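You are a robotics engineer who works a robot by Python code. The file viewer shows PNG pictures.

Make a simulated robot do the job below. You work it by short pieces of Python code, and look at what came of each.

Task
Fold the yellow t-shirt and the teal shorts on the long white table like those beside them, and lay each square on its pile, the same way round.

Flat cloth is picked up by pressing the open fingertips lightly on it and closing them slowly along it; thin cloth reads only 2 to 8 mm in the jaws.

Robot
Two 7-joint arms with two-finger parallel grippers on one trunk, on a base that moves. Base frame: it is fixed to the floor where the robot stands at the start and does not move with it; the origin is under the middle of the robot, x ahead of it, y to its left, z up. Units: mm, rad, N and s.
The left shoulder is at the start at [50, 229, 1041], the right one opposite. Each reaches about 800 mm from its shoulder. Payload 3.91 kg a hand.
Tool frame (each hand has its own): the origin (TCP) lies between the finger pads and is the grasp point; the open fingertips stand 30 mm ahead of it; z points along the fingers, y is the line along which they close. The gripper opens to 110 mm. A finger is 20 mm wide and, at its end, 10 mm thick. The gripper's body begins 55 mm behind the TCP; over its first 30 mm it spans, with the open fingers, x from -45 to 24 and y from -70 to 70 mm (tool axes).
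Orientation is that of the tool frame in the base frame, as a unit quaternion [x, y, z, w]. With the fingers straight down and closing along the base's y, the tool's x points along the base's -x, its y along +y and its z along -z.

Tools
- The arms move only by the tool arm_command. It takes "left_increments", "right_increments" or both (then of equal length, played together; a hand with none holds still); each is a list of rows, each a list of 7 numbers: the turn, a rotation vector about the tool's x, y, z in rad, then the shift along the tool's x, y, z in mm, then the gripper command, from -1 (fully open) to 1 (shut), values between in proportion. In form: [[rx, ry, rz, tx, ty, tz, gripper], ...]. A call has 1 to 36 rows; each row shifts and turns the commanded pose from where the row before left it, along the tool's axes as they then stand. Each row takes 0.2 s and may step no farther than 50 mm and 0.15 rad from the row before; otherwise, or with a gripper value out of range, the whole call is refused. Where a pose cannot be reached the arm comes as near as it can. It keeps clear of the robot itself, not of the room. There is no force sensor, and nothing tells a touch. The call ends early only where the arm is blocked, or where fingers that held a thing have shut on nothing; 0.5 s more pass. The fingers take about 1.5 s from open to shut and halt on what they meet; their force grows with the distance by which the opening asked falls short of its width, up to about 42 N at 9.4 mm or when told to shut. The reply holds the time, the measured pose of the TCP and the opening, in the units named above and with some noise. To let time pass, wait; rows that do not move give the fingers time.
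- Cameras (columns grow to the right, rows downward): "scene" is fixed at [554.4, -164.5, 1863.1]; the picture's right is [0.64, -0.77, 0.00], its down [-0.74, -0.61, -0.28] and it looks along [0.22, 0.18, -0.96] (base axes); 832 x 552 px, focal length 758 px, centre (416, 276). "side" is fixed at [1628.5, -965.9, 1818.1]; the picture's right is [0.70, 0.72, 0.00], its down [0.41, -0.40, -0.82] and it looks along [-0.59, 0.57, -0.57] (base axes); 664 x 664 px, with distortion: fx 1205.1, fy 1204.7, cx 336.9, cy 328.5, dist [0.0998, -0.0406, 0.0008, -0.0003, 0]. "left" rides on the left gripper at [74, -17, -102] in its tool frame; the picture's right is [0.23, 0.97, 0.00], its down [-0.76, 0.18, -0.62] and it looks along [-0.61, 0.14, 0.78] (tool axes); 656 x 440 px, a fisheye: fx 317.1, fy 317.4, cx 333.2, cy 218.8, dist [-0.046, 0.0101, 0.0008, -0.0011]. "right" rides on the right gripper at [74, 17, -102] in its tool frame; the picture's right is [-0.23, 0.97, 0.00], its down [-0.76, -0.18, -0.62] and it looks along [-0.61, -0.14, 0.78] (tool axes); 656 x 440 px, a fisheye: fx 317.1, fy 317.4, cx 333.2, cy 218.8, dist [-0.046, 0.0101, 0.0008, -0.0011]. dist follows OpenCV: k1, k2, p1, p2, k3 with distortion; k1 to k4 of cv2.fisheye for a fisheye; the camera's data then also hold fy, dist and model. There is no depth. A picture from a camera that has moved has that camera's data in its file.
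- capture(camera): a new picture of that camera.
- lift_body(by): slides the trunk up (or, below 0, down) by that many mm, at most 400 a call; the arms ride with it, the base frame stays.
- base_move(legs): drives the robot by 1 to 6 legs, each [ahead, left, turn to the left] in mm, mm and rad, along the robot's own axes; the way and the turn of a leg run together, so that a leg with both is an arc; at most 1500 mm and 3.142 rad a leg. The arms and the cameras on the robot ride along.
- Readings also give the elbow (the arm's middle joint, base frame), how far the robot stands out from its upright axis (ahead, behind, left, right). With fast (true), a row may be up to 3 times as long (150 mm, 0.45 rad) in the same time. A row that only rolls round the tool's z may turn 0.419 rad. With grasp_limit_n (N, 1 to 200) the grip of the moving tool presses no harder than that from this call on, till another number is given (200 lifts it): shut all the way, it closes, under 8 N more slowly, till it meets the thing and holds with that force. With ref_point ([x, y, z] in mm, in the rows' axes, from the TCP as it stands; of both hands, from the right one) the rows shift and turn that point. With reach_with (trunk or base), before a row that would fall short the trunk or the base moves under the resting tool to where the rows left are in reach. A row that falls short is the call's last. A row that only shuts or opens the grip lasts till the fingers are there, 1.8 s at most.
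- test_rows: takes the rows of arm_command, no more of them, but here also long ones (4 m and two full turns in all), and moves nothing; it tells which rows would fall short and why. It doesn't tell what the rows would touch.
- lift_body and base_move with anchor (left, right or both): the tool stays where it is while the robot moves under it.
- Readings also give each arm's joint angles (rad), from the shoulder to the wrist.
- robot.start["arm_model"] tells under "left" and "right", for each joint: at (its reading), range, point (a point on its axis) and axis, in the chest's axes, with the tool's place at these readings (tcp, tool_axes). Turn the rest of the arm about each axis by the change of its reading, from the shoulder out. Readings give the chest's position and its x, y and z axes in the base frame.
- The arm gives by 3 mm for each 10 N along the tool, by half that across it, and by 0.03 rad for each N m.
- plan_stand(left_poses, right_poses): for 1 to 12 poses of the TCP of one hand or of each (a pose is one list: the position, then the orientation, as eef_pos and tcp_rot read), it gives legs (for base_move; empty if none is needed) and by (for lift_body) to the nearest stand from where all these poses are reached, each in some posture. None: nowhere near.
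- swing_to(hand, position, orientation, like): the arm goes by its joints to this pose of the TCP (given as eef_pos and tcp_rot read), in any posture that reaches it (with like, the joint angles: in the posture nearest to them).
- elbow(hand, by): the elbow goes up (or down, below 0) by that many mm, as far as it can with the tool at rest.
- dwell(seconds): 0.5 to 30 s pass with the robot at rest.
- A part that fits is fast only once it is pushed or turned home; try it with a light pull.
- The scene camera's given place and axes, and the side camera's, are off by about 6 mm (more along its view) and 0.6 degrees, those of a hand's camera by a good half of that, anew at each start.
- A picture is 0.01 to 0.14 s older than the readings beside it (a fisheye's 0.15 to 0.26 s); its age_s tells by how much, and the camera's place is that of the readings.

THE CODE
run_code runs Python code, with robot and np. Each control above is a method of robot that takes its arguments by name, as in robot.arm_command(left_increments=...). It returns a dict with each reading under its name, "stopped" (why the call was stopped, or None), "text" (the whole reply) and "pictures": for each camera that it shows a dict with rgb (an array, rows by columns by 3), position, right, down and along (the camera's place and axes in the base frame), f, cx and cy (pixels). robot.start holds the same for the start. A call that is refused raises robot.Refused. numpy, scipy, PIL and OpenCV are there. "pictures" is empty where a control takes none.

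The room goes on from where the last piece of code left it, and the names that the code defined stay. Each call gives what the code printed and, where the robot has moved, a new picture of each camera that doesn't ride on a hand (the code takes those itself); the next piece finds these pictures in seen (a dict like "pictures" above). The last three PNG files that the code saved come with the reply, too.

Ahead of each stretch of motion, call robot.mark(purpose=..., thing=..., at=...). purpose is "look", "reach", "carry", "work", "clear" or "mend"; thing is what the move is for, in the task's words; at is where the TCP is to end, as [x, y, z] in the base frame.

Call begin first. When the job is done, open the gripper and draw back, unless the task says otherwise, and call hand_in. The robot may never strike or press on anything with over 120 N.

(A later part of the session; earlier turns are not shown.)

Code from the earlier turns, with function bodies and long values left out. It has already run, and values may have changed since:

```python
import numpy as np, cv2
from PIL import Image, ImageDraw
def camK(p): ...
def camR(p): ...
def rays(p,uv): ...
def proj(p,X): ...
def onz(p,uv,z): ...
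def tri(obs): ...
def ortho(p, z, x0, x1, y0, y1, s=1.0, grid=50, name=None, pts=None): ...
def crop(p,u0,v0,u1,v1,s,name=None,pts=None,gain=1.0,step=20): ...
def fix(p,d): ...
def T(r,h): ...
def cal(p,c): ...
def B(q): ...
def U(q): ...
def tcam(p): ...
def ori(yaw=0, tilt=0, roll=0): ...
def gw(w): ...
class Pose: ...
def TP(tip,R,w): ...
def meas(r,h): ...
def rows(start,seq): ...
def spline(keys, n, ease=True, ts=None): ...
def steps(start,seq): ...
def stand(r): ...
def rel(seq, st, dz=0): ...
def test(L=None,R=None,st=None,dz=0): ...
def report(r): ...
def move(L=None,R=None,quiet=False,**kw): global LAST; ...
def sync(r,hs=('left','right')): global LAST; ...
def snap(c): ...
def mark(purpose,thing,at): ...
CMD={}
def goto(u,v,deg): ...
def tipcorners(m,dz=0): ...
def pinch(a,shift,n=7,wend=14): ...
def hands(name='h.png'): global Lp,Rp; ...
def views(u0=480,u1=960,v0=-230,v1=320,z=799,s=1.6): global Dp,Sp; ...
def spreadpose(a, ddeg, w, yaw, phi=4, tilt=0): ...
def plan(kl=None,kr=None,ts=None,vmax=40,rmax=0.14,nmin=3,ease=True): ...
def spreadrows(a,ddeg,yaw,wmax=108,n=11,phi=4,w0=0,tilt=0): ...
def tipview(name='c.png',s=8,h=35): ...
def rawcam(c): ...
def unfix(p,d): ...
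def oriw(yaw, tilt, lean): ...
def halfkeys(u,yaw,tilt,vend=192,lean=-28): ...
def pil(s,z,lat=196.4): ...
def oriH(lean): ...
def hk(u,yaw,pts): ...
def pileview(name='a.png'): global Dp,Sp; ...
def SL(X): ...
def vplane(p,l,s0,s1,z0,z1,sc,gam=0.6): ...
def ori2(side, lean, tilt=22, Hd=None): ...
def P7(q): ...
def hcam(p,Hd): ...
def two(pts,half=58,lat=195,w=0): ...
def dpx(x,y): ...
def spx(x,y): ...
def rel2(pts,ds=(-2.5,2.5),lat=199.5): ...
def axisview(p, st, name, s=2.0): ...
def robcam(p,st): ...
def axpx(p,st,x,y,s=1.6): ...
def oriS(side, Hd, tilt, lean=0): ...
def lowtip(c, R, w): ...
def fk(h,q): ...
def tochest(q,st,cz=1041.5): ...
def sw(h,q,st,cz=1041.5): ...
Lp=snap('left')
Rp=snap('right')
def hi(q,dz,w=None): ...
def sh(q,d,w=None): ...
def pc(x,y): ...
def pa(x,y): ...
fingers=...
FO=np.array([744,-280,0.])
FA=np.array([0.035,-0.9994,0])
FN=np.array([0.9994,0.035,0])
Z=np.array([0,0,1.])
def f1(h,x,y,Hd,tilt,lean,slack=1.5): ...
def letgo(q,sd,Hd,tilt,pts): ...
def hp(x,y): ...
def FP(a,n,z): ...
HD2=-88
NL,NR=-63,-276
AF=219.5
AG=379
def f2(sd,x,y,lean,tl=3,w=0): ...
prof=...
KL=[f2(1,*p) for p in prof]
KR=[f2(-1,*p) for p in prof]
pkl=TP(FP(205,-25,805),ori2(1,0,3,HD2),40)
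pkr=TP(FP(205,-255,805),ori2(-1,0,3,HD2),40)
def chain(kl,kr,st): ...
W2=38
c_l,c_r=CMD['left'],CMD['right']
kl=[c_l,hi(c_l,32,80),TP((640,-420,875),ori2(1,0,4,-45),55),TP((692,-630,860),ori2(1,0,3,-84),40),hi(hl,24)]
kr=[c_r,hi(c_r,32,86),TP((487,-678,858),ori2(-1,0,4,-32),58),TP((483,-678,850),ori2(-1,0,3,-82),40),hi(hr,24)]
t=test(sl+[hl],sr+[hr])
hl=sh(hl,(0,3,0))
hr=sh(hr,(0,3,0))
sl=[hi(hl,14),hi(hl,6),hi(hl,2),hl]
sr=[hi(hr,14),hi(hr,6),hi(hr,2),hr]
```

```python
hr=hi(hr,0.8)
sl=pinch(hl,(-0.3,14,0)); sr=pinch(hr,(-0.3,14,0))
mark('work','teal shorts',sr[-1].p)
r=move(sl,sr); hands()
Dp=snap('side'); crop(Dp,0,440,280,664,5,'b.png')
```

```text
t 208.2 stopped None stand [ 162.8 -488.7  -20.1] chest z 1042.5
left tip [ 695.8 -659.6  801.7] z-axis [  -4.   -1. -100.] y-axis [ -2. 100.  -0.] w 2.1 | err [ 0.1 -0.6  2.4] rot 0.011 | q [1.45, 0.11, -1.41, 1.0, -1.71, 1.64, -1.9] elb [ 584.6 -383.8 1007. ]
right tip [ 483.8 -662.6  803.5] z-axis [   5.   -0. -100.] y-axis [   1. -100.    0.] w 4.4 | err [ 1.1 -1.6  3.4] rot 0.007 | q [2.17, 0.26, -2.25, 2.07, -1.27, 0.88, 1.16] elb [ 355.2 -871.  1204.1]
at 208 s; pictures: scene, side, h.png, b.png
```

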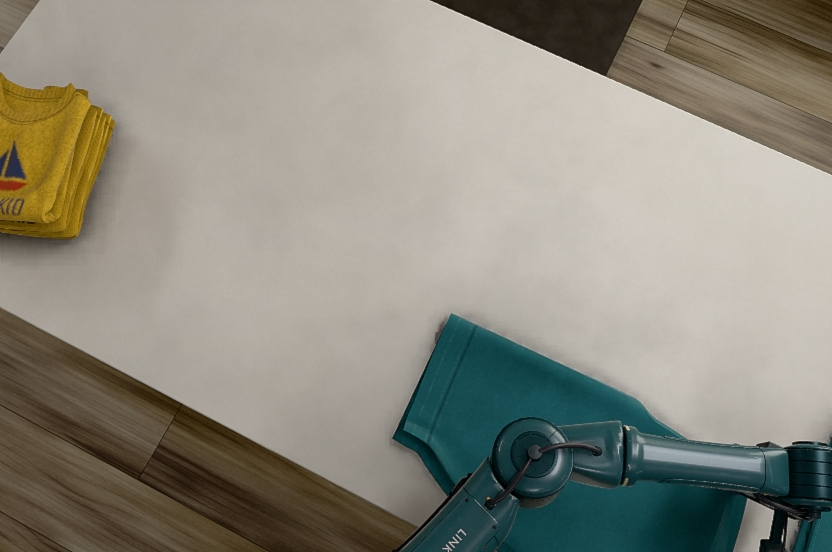

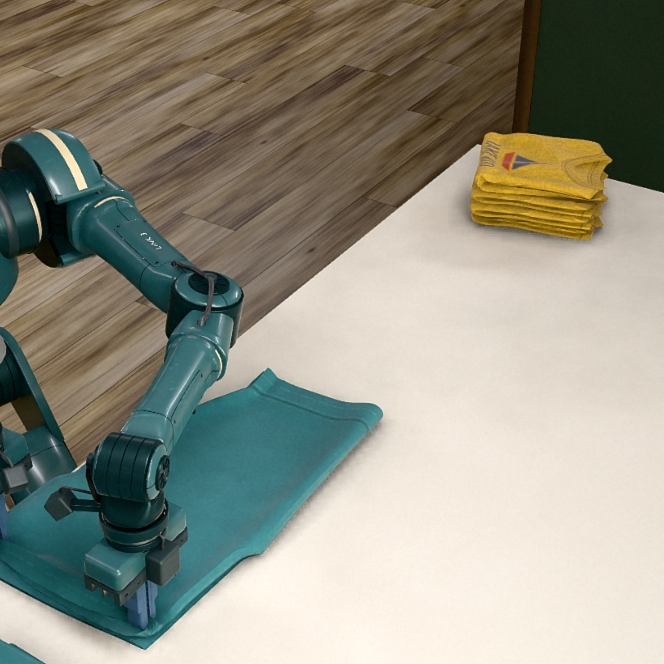

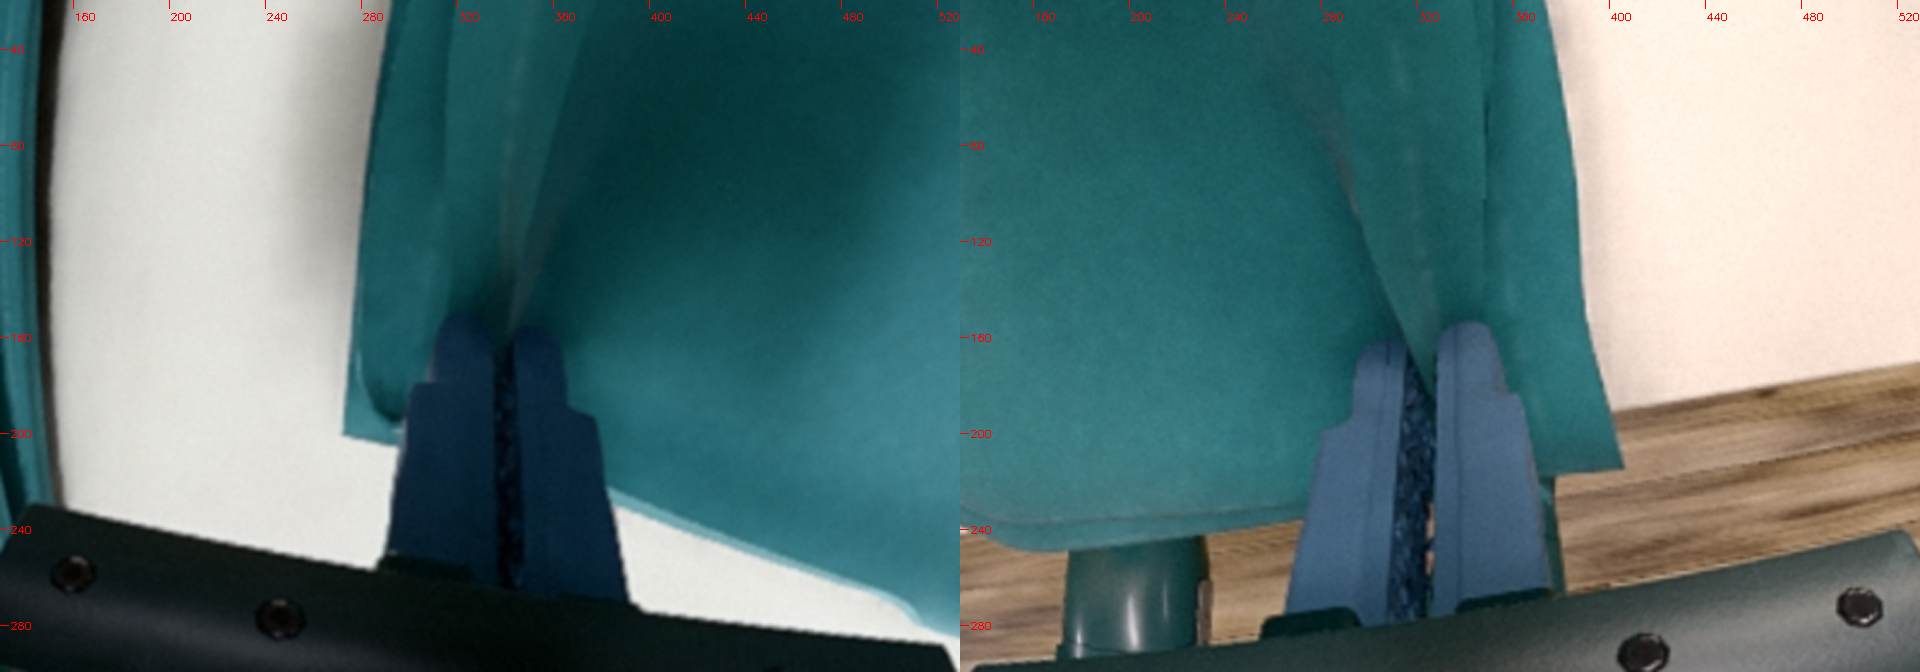

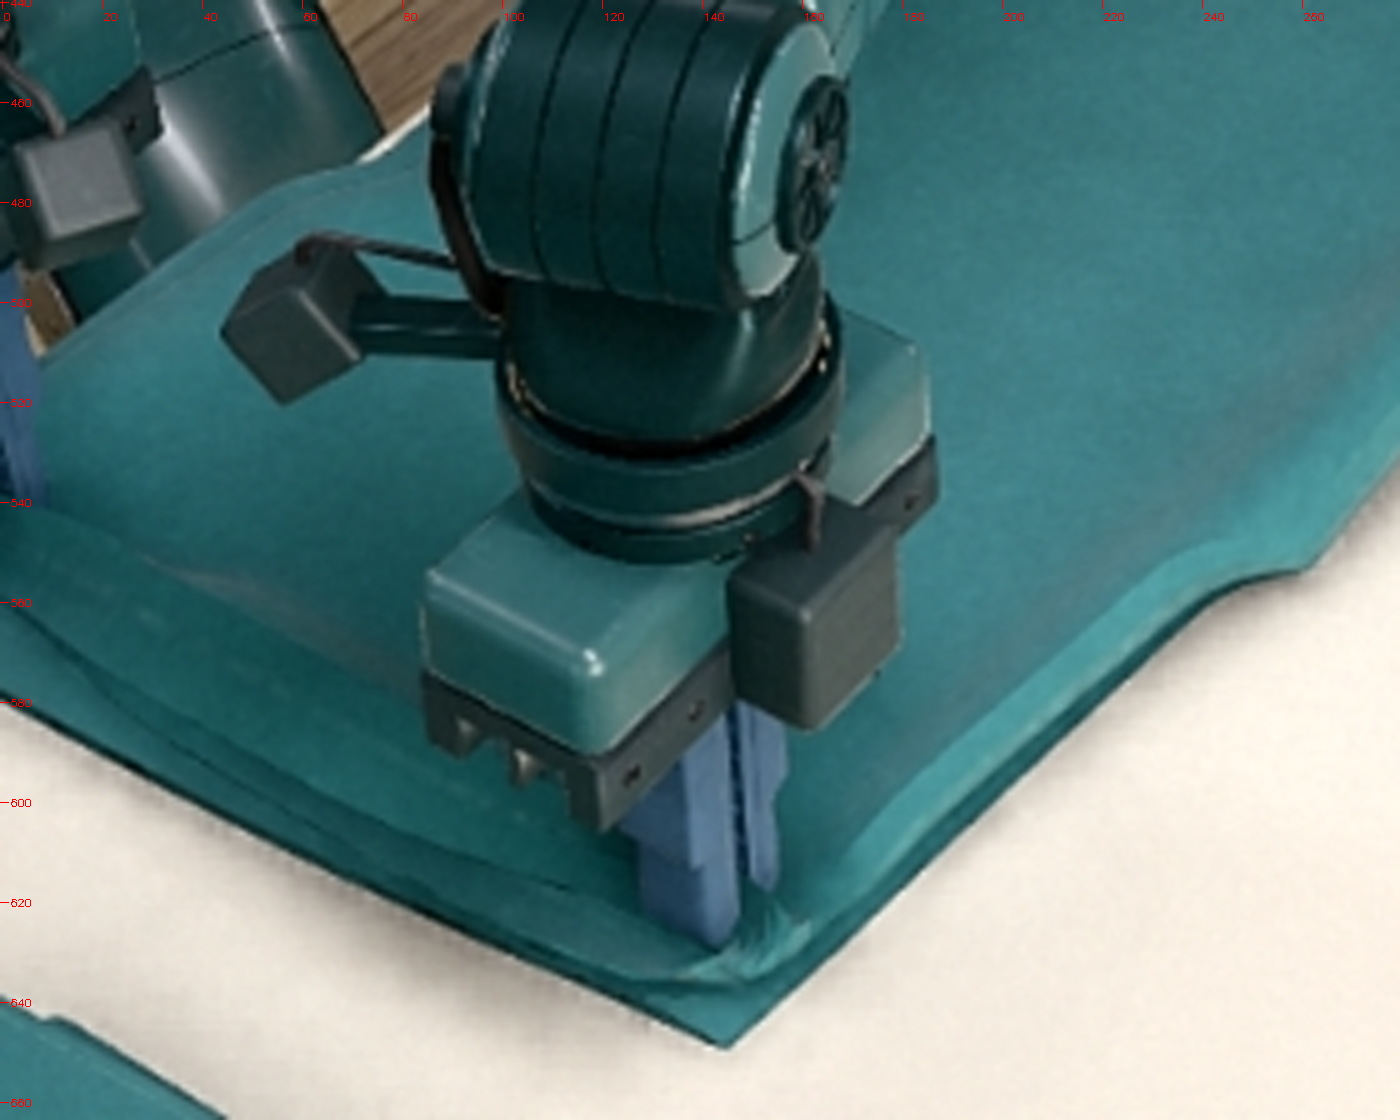

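```python
Image.fromarray(np.hstack([ortho(Lp,801,610,750,-730,-610,7,10),ortho(Rp,801,420,560,-730,-610,7,10)])).save('a.png')
g=lambda p,*a: np.clip(crop(p,*a).astype(float)*1.7,0,255).astype(np.uint8)
Image.fromarray(np.hstack([g(Lp,250,60,390,230,6),g(Rp,280,60,420,230,6)])).save('h.png')
```

```text
at 208 s; pictures: a.png, h.png
```

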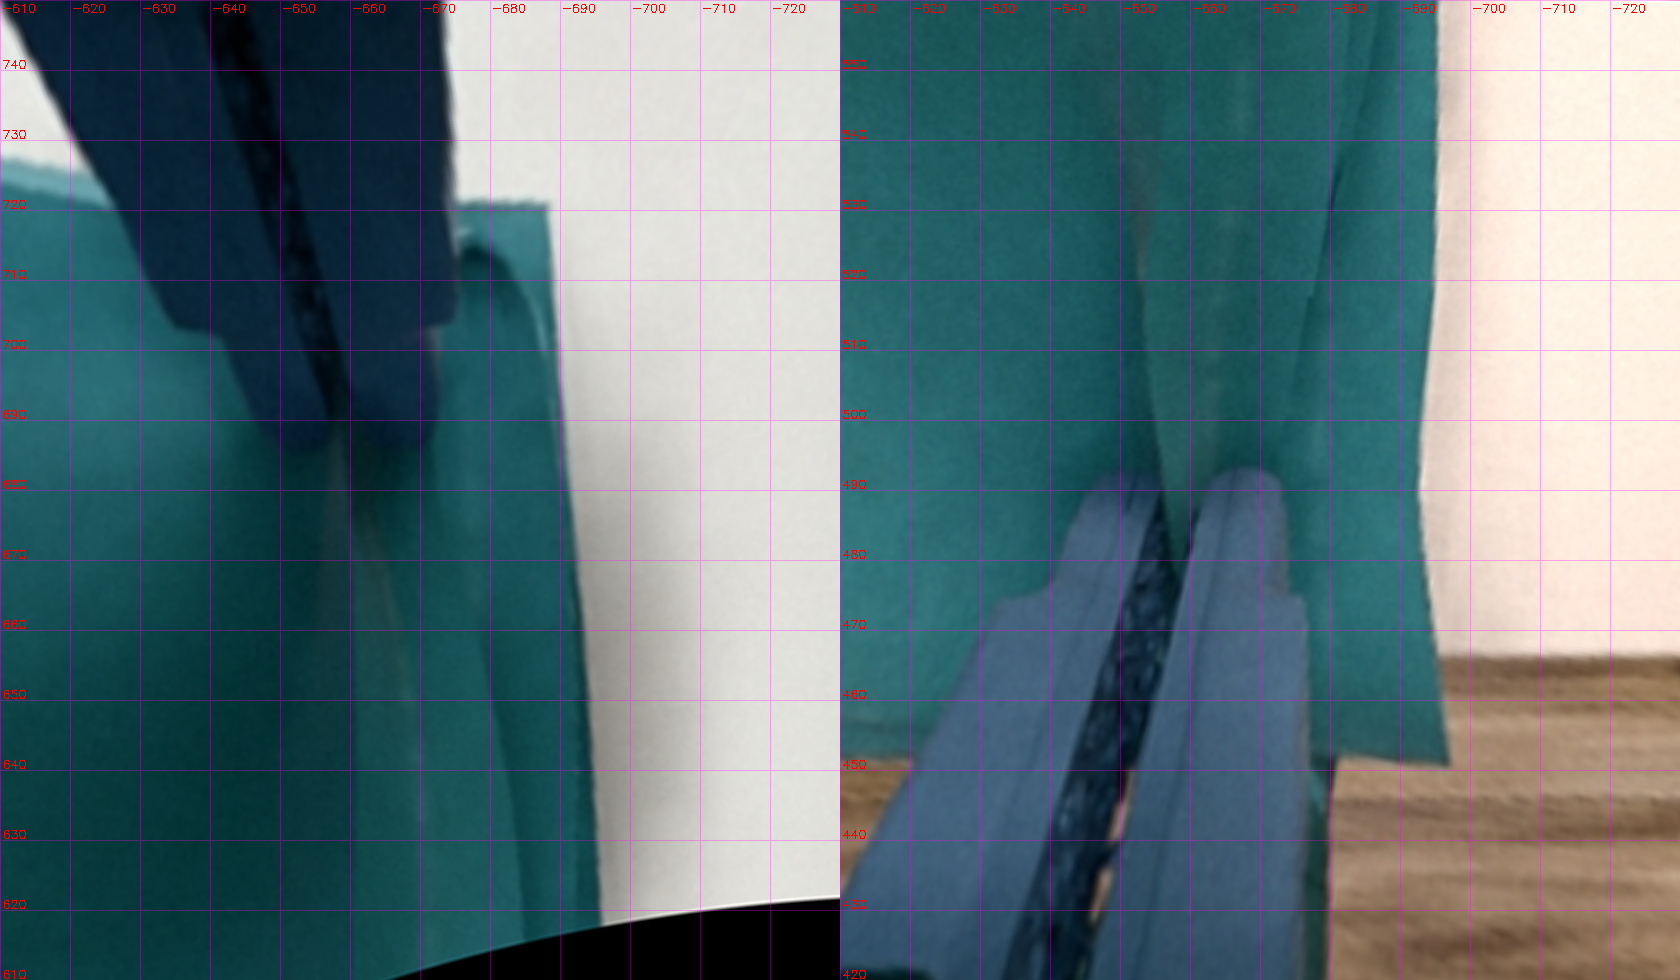

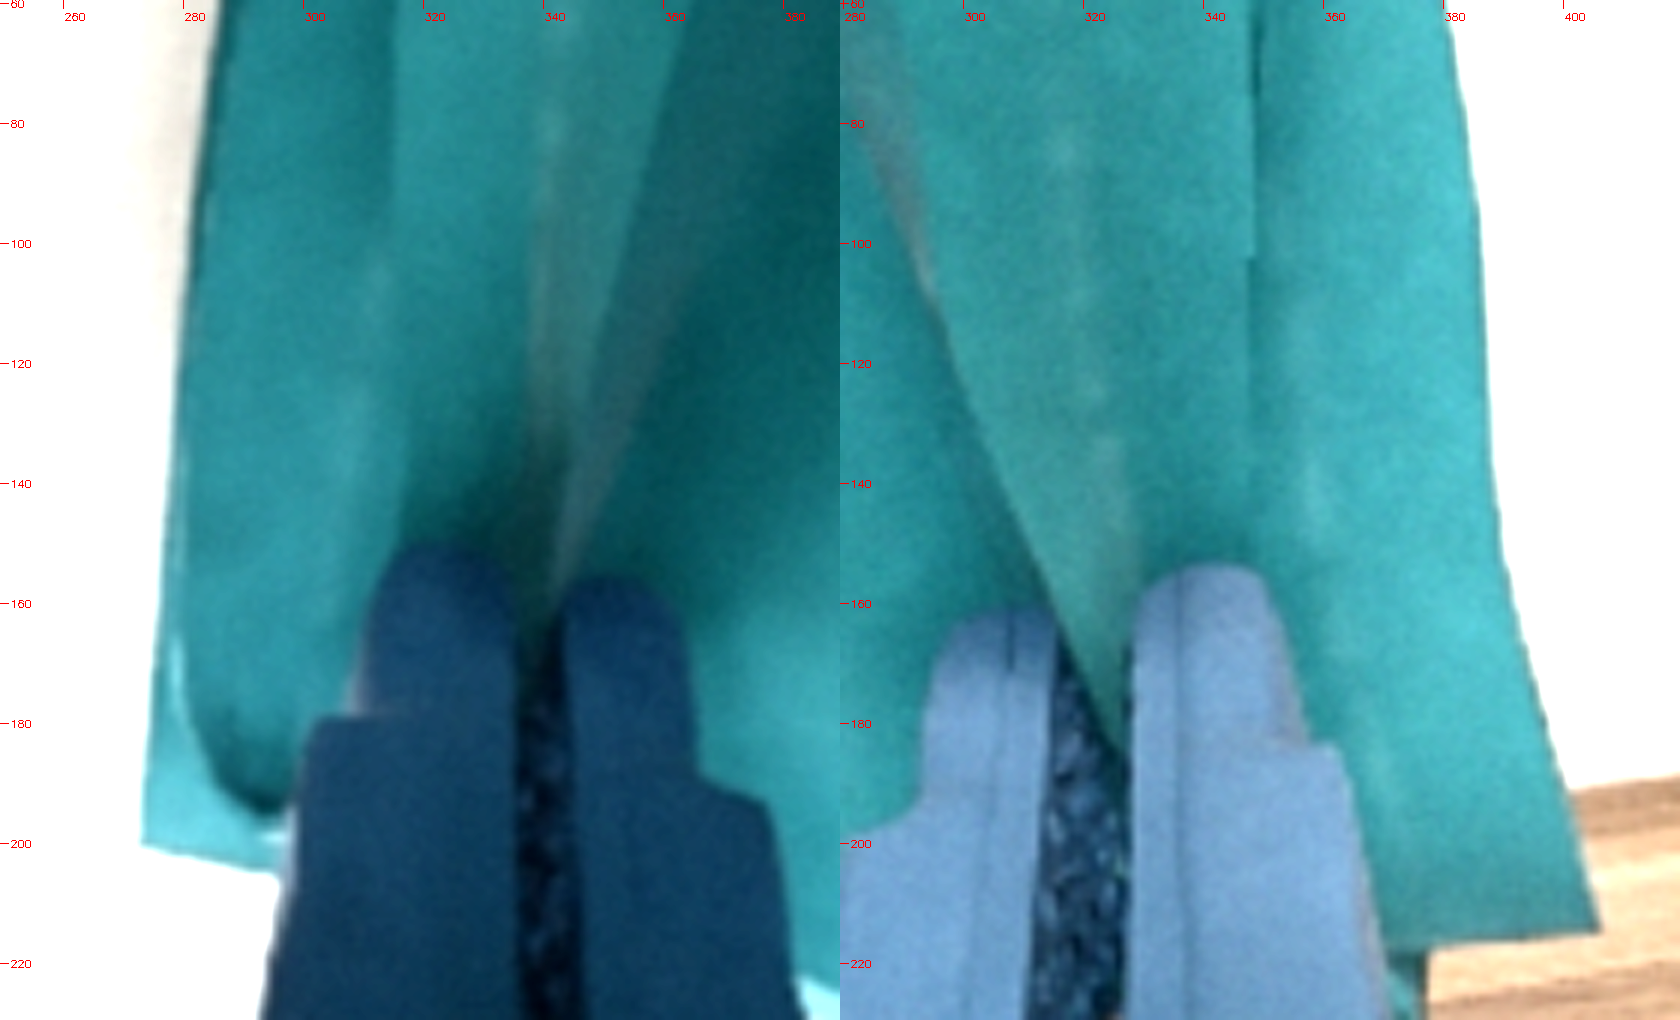

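```python
W3=42
hl2=TP((704,-685+W3/2,797.0),ori2(1,-1.7,3,-89),W3); hr2=TP((483.5,-688+W3/2,797.8),ori2(-1,-2.8,3,-89),W3)
c_l,c_r=CMD['left'],CMD['right']
kl=[c_l,hi(c_l,7,14),TP((700,-662,812),ori2(1,-1,3,-89),32),hi(hl2,16)]
kr=[c_r,hi(c_r,7,14),TP((483.3,-664,813),ori2(-1,-1.5,3,-89),32),hi(hr2,16)]
ts=[0,2,4,6]
sl=spline(kl,6,ease=False,ts=ts); sr=spline(kr,6,ease=False,ts=ts)
mark('mend','teal shorts',hr2.p)
r=move(sl,sr); hands()
Image.fromarray(np.hstack([ortho(Lp,800,620,760,-730,-610,7,10,pts=fingers(hl2)),ortho(Rp,800,420,560,-730,-610,7,10,pts=fingers(hr2))])).save('a.png')
Dp=snap('side'); crop(Dp,0,500,280,664,6,'b.png')
```

```text
t 209.9 stopped None stand [ 162.8 -488.7  -20.1] chest z 1042.5
left tip [ 703.9 -663.4  813.6] z-axis [  -5.    3. -100.] y-axis [ -2. 100.   3.] w 41.6 | err [-0.1  0.6  0.6] rot 0.001 | q [1.48, 0.05, -1.41, 0.87, -1.7, 1.68, -1.96] elb [ 578.9 -403.1 1017.9]
right tip [ 483.9 -667.3  813.9] z-axis [   5.    5. -100.] y-axis [   2. -100.   -5.] w 41.9 | err [ 0.4 -0.3  0.1] rot 0.006 | q [2.17, 0.34, -2.24, 2.09, -1.24, 0.88, 1.09] elb [ 341.1 -891.3 1200.8]
at 210 s; pictures: scene, side, h.png, a.png, b.png
```

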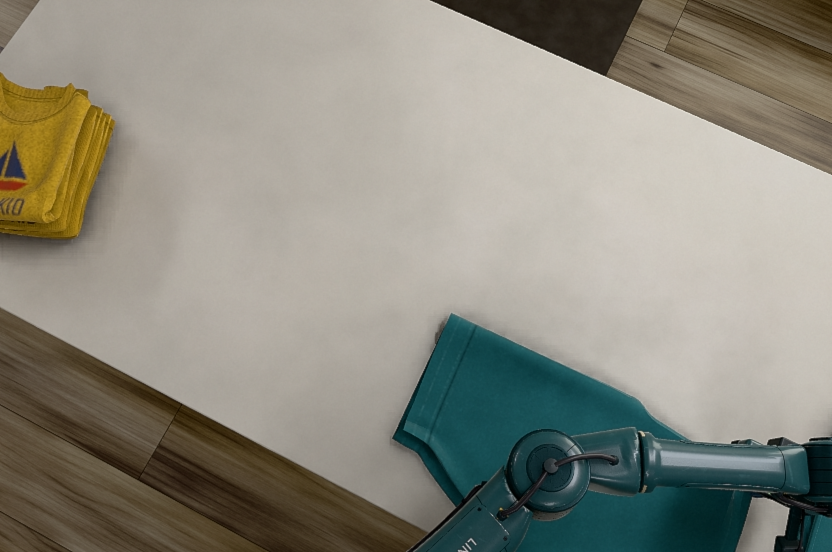

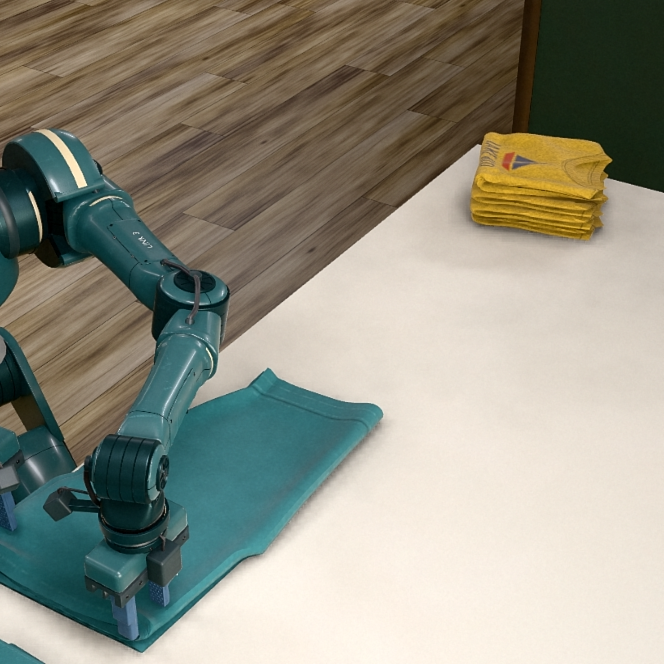

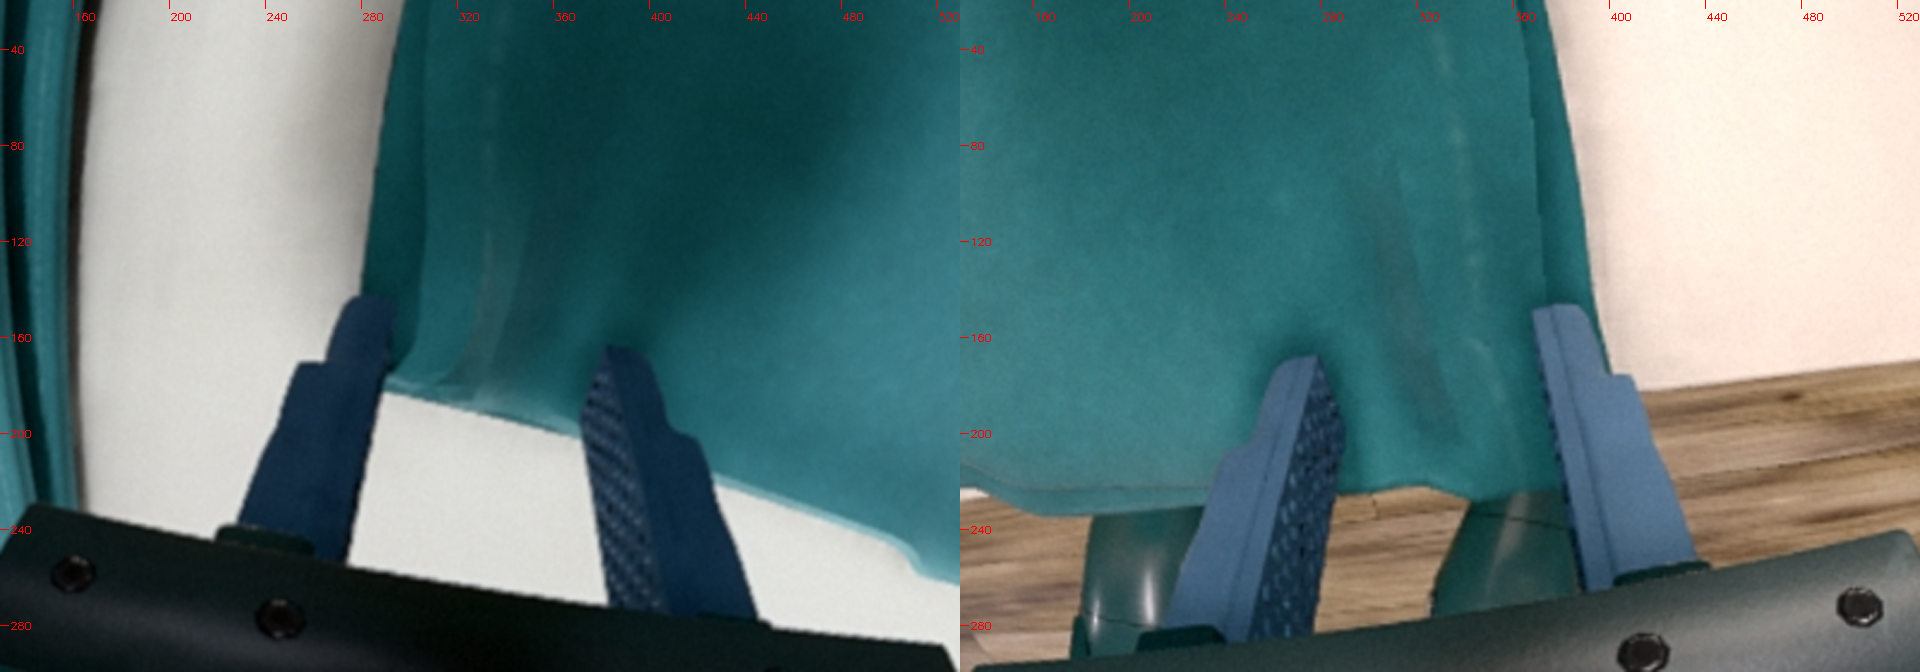

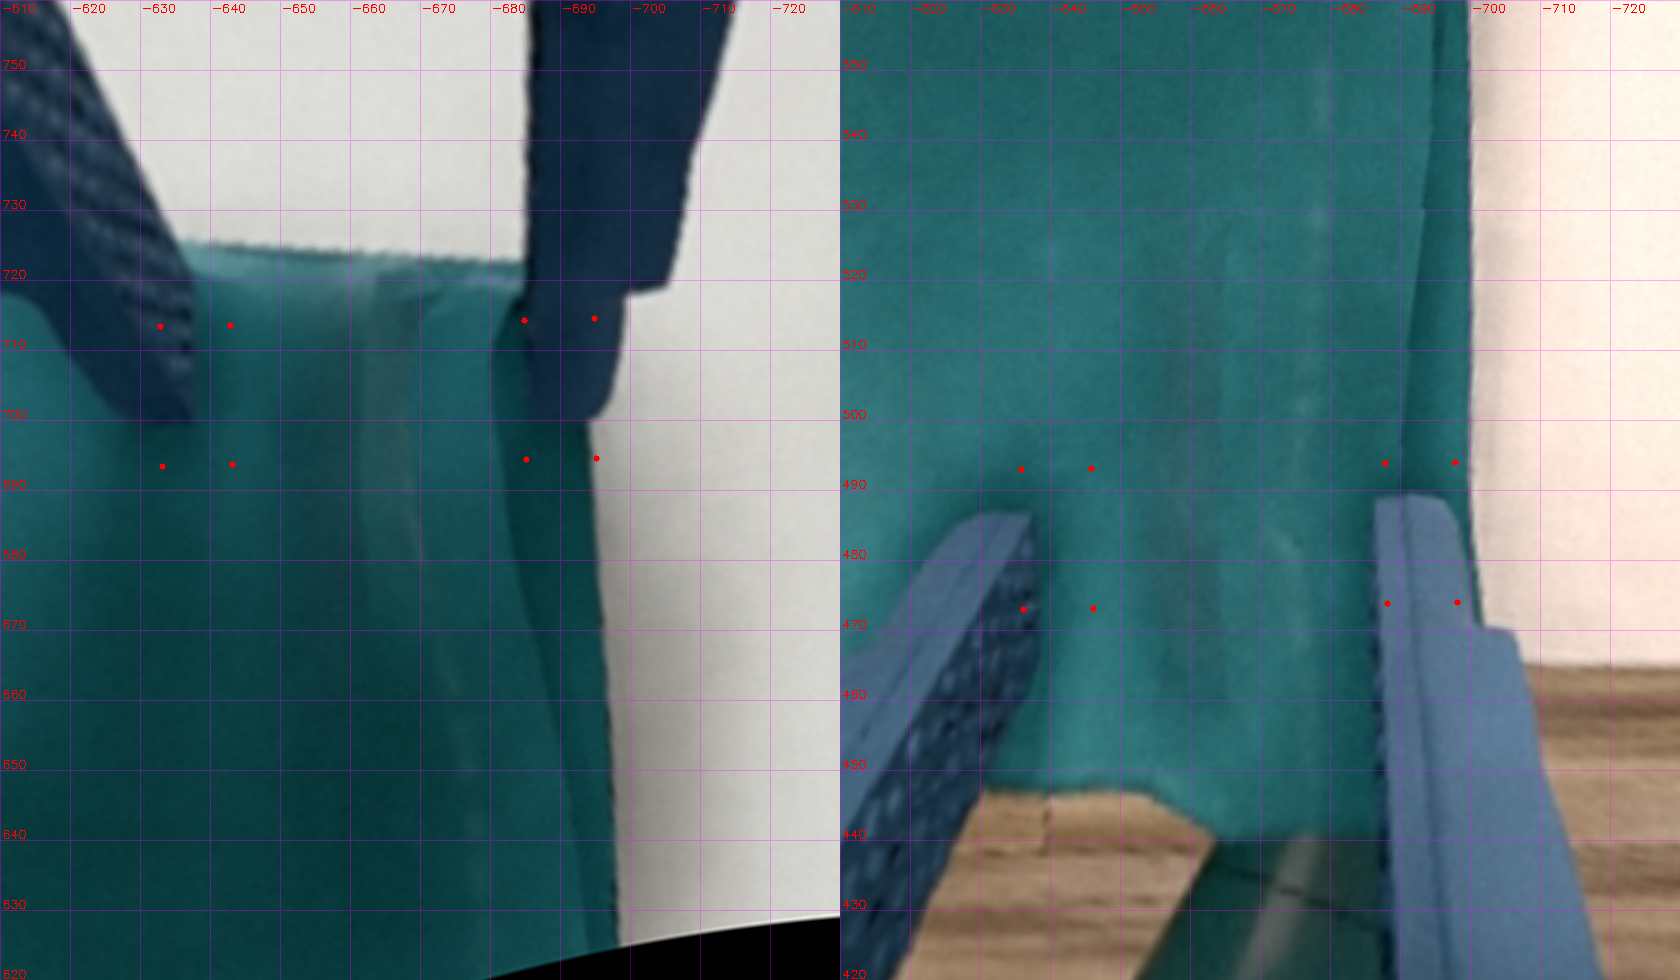

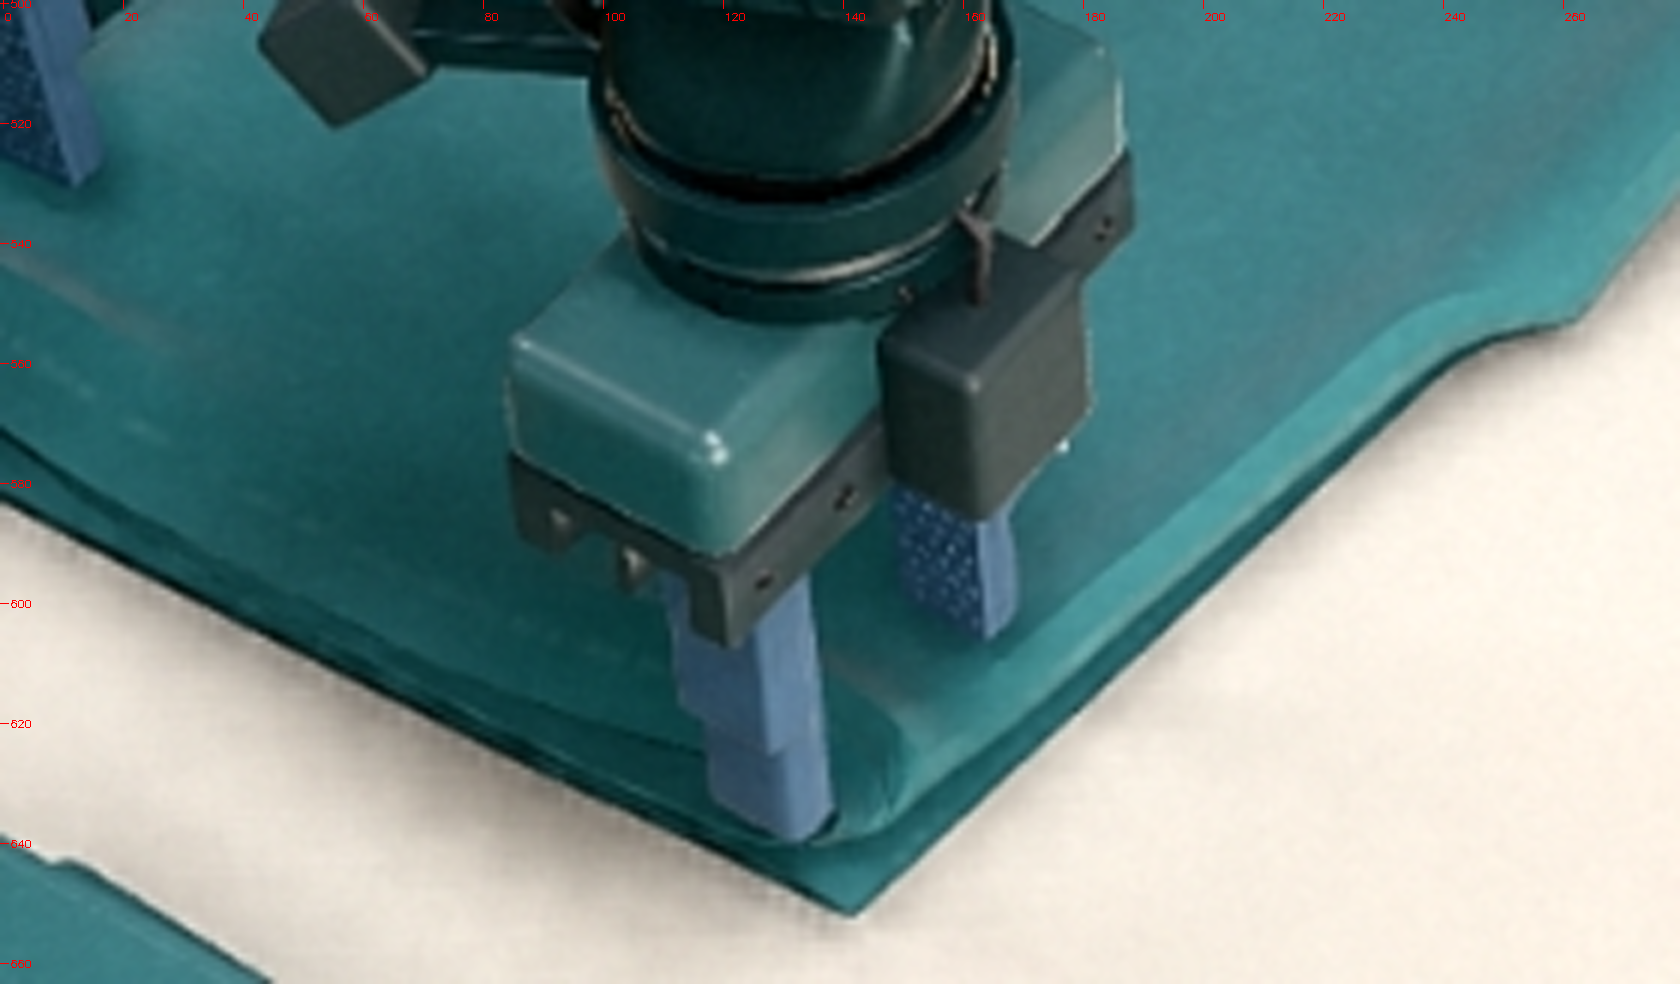

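```python
def pinch2(sd,inner,Hd,tilt,w0,dh,zc,ws,out=1):
    # inner: the inner finger's pad (u,v); the outer finger lies toward out*heading and stands dh lower; zc: mean height of the tips
    d=out*np.array([np.cos(np.radians(Hd)),np.sin(np.radians(Hd)),0]); res=[]
    for w in ws:
        we=max(w,8); ln=-out*min(8,np.degrees(np.arcsin(dh/(we+8))))
        res.append(TP(np.array([inner[0],inner[1],zc])+d*we/2,ori2(sd,ln,tilt,Hd),w))
    return res
W3=56
ws=[56,51,46,41,36,31,26,21,17,13,0,0]
pl_=pinch2(1,(702,-689+W3),-89,3,W3,1.7,796.0,ws); pr_=pinch2(-1,(483,-693.5+W3),-89,3,W3,2.5,796.8,ws)
hl2,hr2=pl_[0],pr_[0]
sl=[hi(hl2,15,50),hi(hl2,12),hi(hl2,7),hi(hl2,3),hl2]; sr=[hi(hr2,15,50),hi(hr2,12),hi(hr2,7),hi(hr2,3),hr2]
r=move(sl,sr); hands()
```

```text
t 211.1 stopped None stand [ 162.8 -488.6  -20.1] chest z 1043.1
left tip [ 702.8 -661.2  801.1] z-axis [  -5.    2. -100.] y-axis [ -2. 100.   2.] w 55.6 | err [ 0.3 -0.2  5.1] rot 0.008 | q [1.46, 0.06, -1.42, 0.9, -1.71, 1.65, -1.95] elb [ 580.2 -397.  1011. ]
right tip [ 484.  -665.3  802.7] z-axis [   5.    3. -100.] y-axis [   2. -100.   -3.] w 55.9 | err [0.6 0.2 5.9] rot 0.006 | q [2.15, 0.3, -2.25, 2.07, -1.27, 0.87, 1.12] elb [ 350.4 -883.4 1197.1]
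at 211 s; pictures: scene, side, h.png
```

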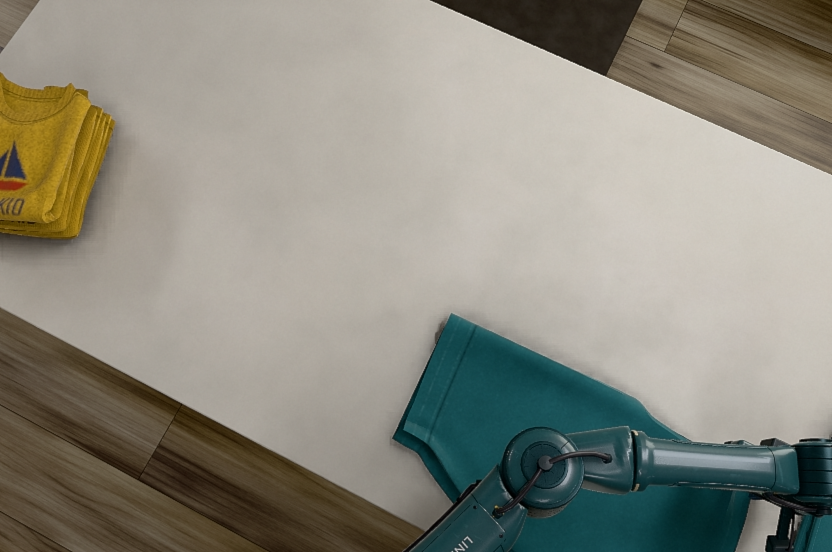

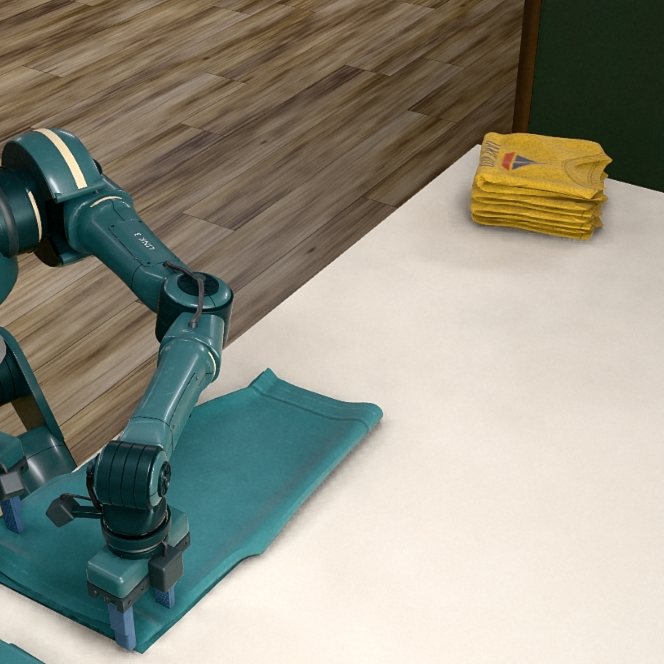

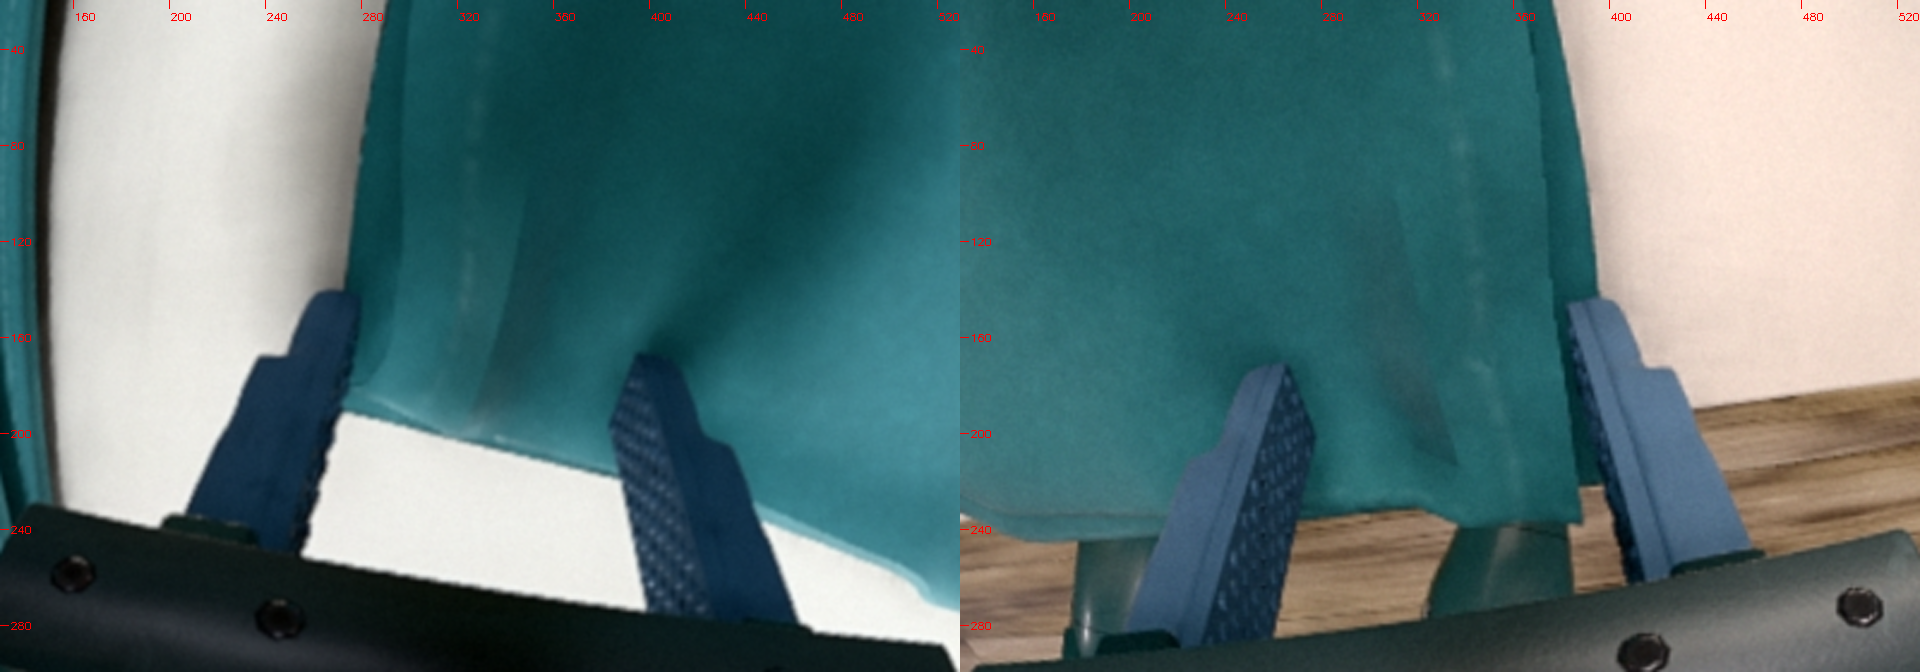

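```python
r=move([hi(q,-0.5) for q in pl_[1:]],pr_[1:]); hands()
Dp=snap('side'); crop(Dp,0,500,280,664,6,'b.png')
Image.fromarray(np.hstack([g(Lp,250,60,390,230,6),g(Rp,280,60,420,230,6)])).save('a.png')
```

```text
t 213.7 stopped None stand [ 162.8 -488.7  -20.1] chest z 1042.7
left tip [ 701.1 -638.8  801.4] z-axis [ -5.   9. -99.] y-axis [ -2. 100.   9.] w 8.6 | err [-1.  -1.8  5.9] rot 0.014 | q [1.47, 0.1, -1.44, 0.95, -1.71, 1.71, -1.93] elb [ 583.4 -387.6 1013.2]
right tip [ 485.3 -643.5  803.4] z-axis [  5.  13. -99.] y-axis [  1. -99. -13.] w 8.3 | err [ 2.2 -2.   6.6] rot 0.009 | q [2.11, 0.32, -2.22, 2.07, -1.25, 0.82, 1.12] elb [ 352.6 -890.9 1187.1]
at 214 s; pictures: scene, side, h.png, b.png, a.png
```

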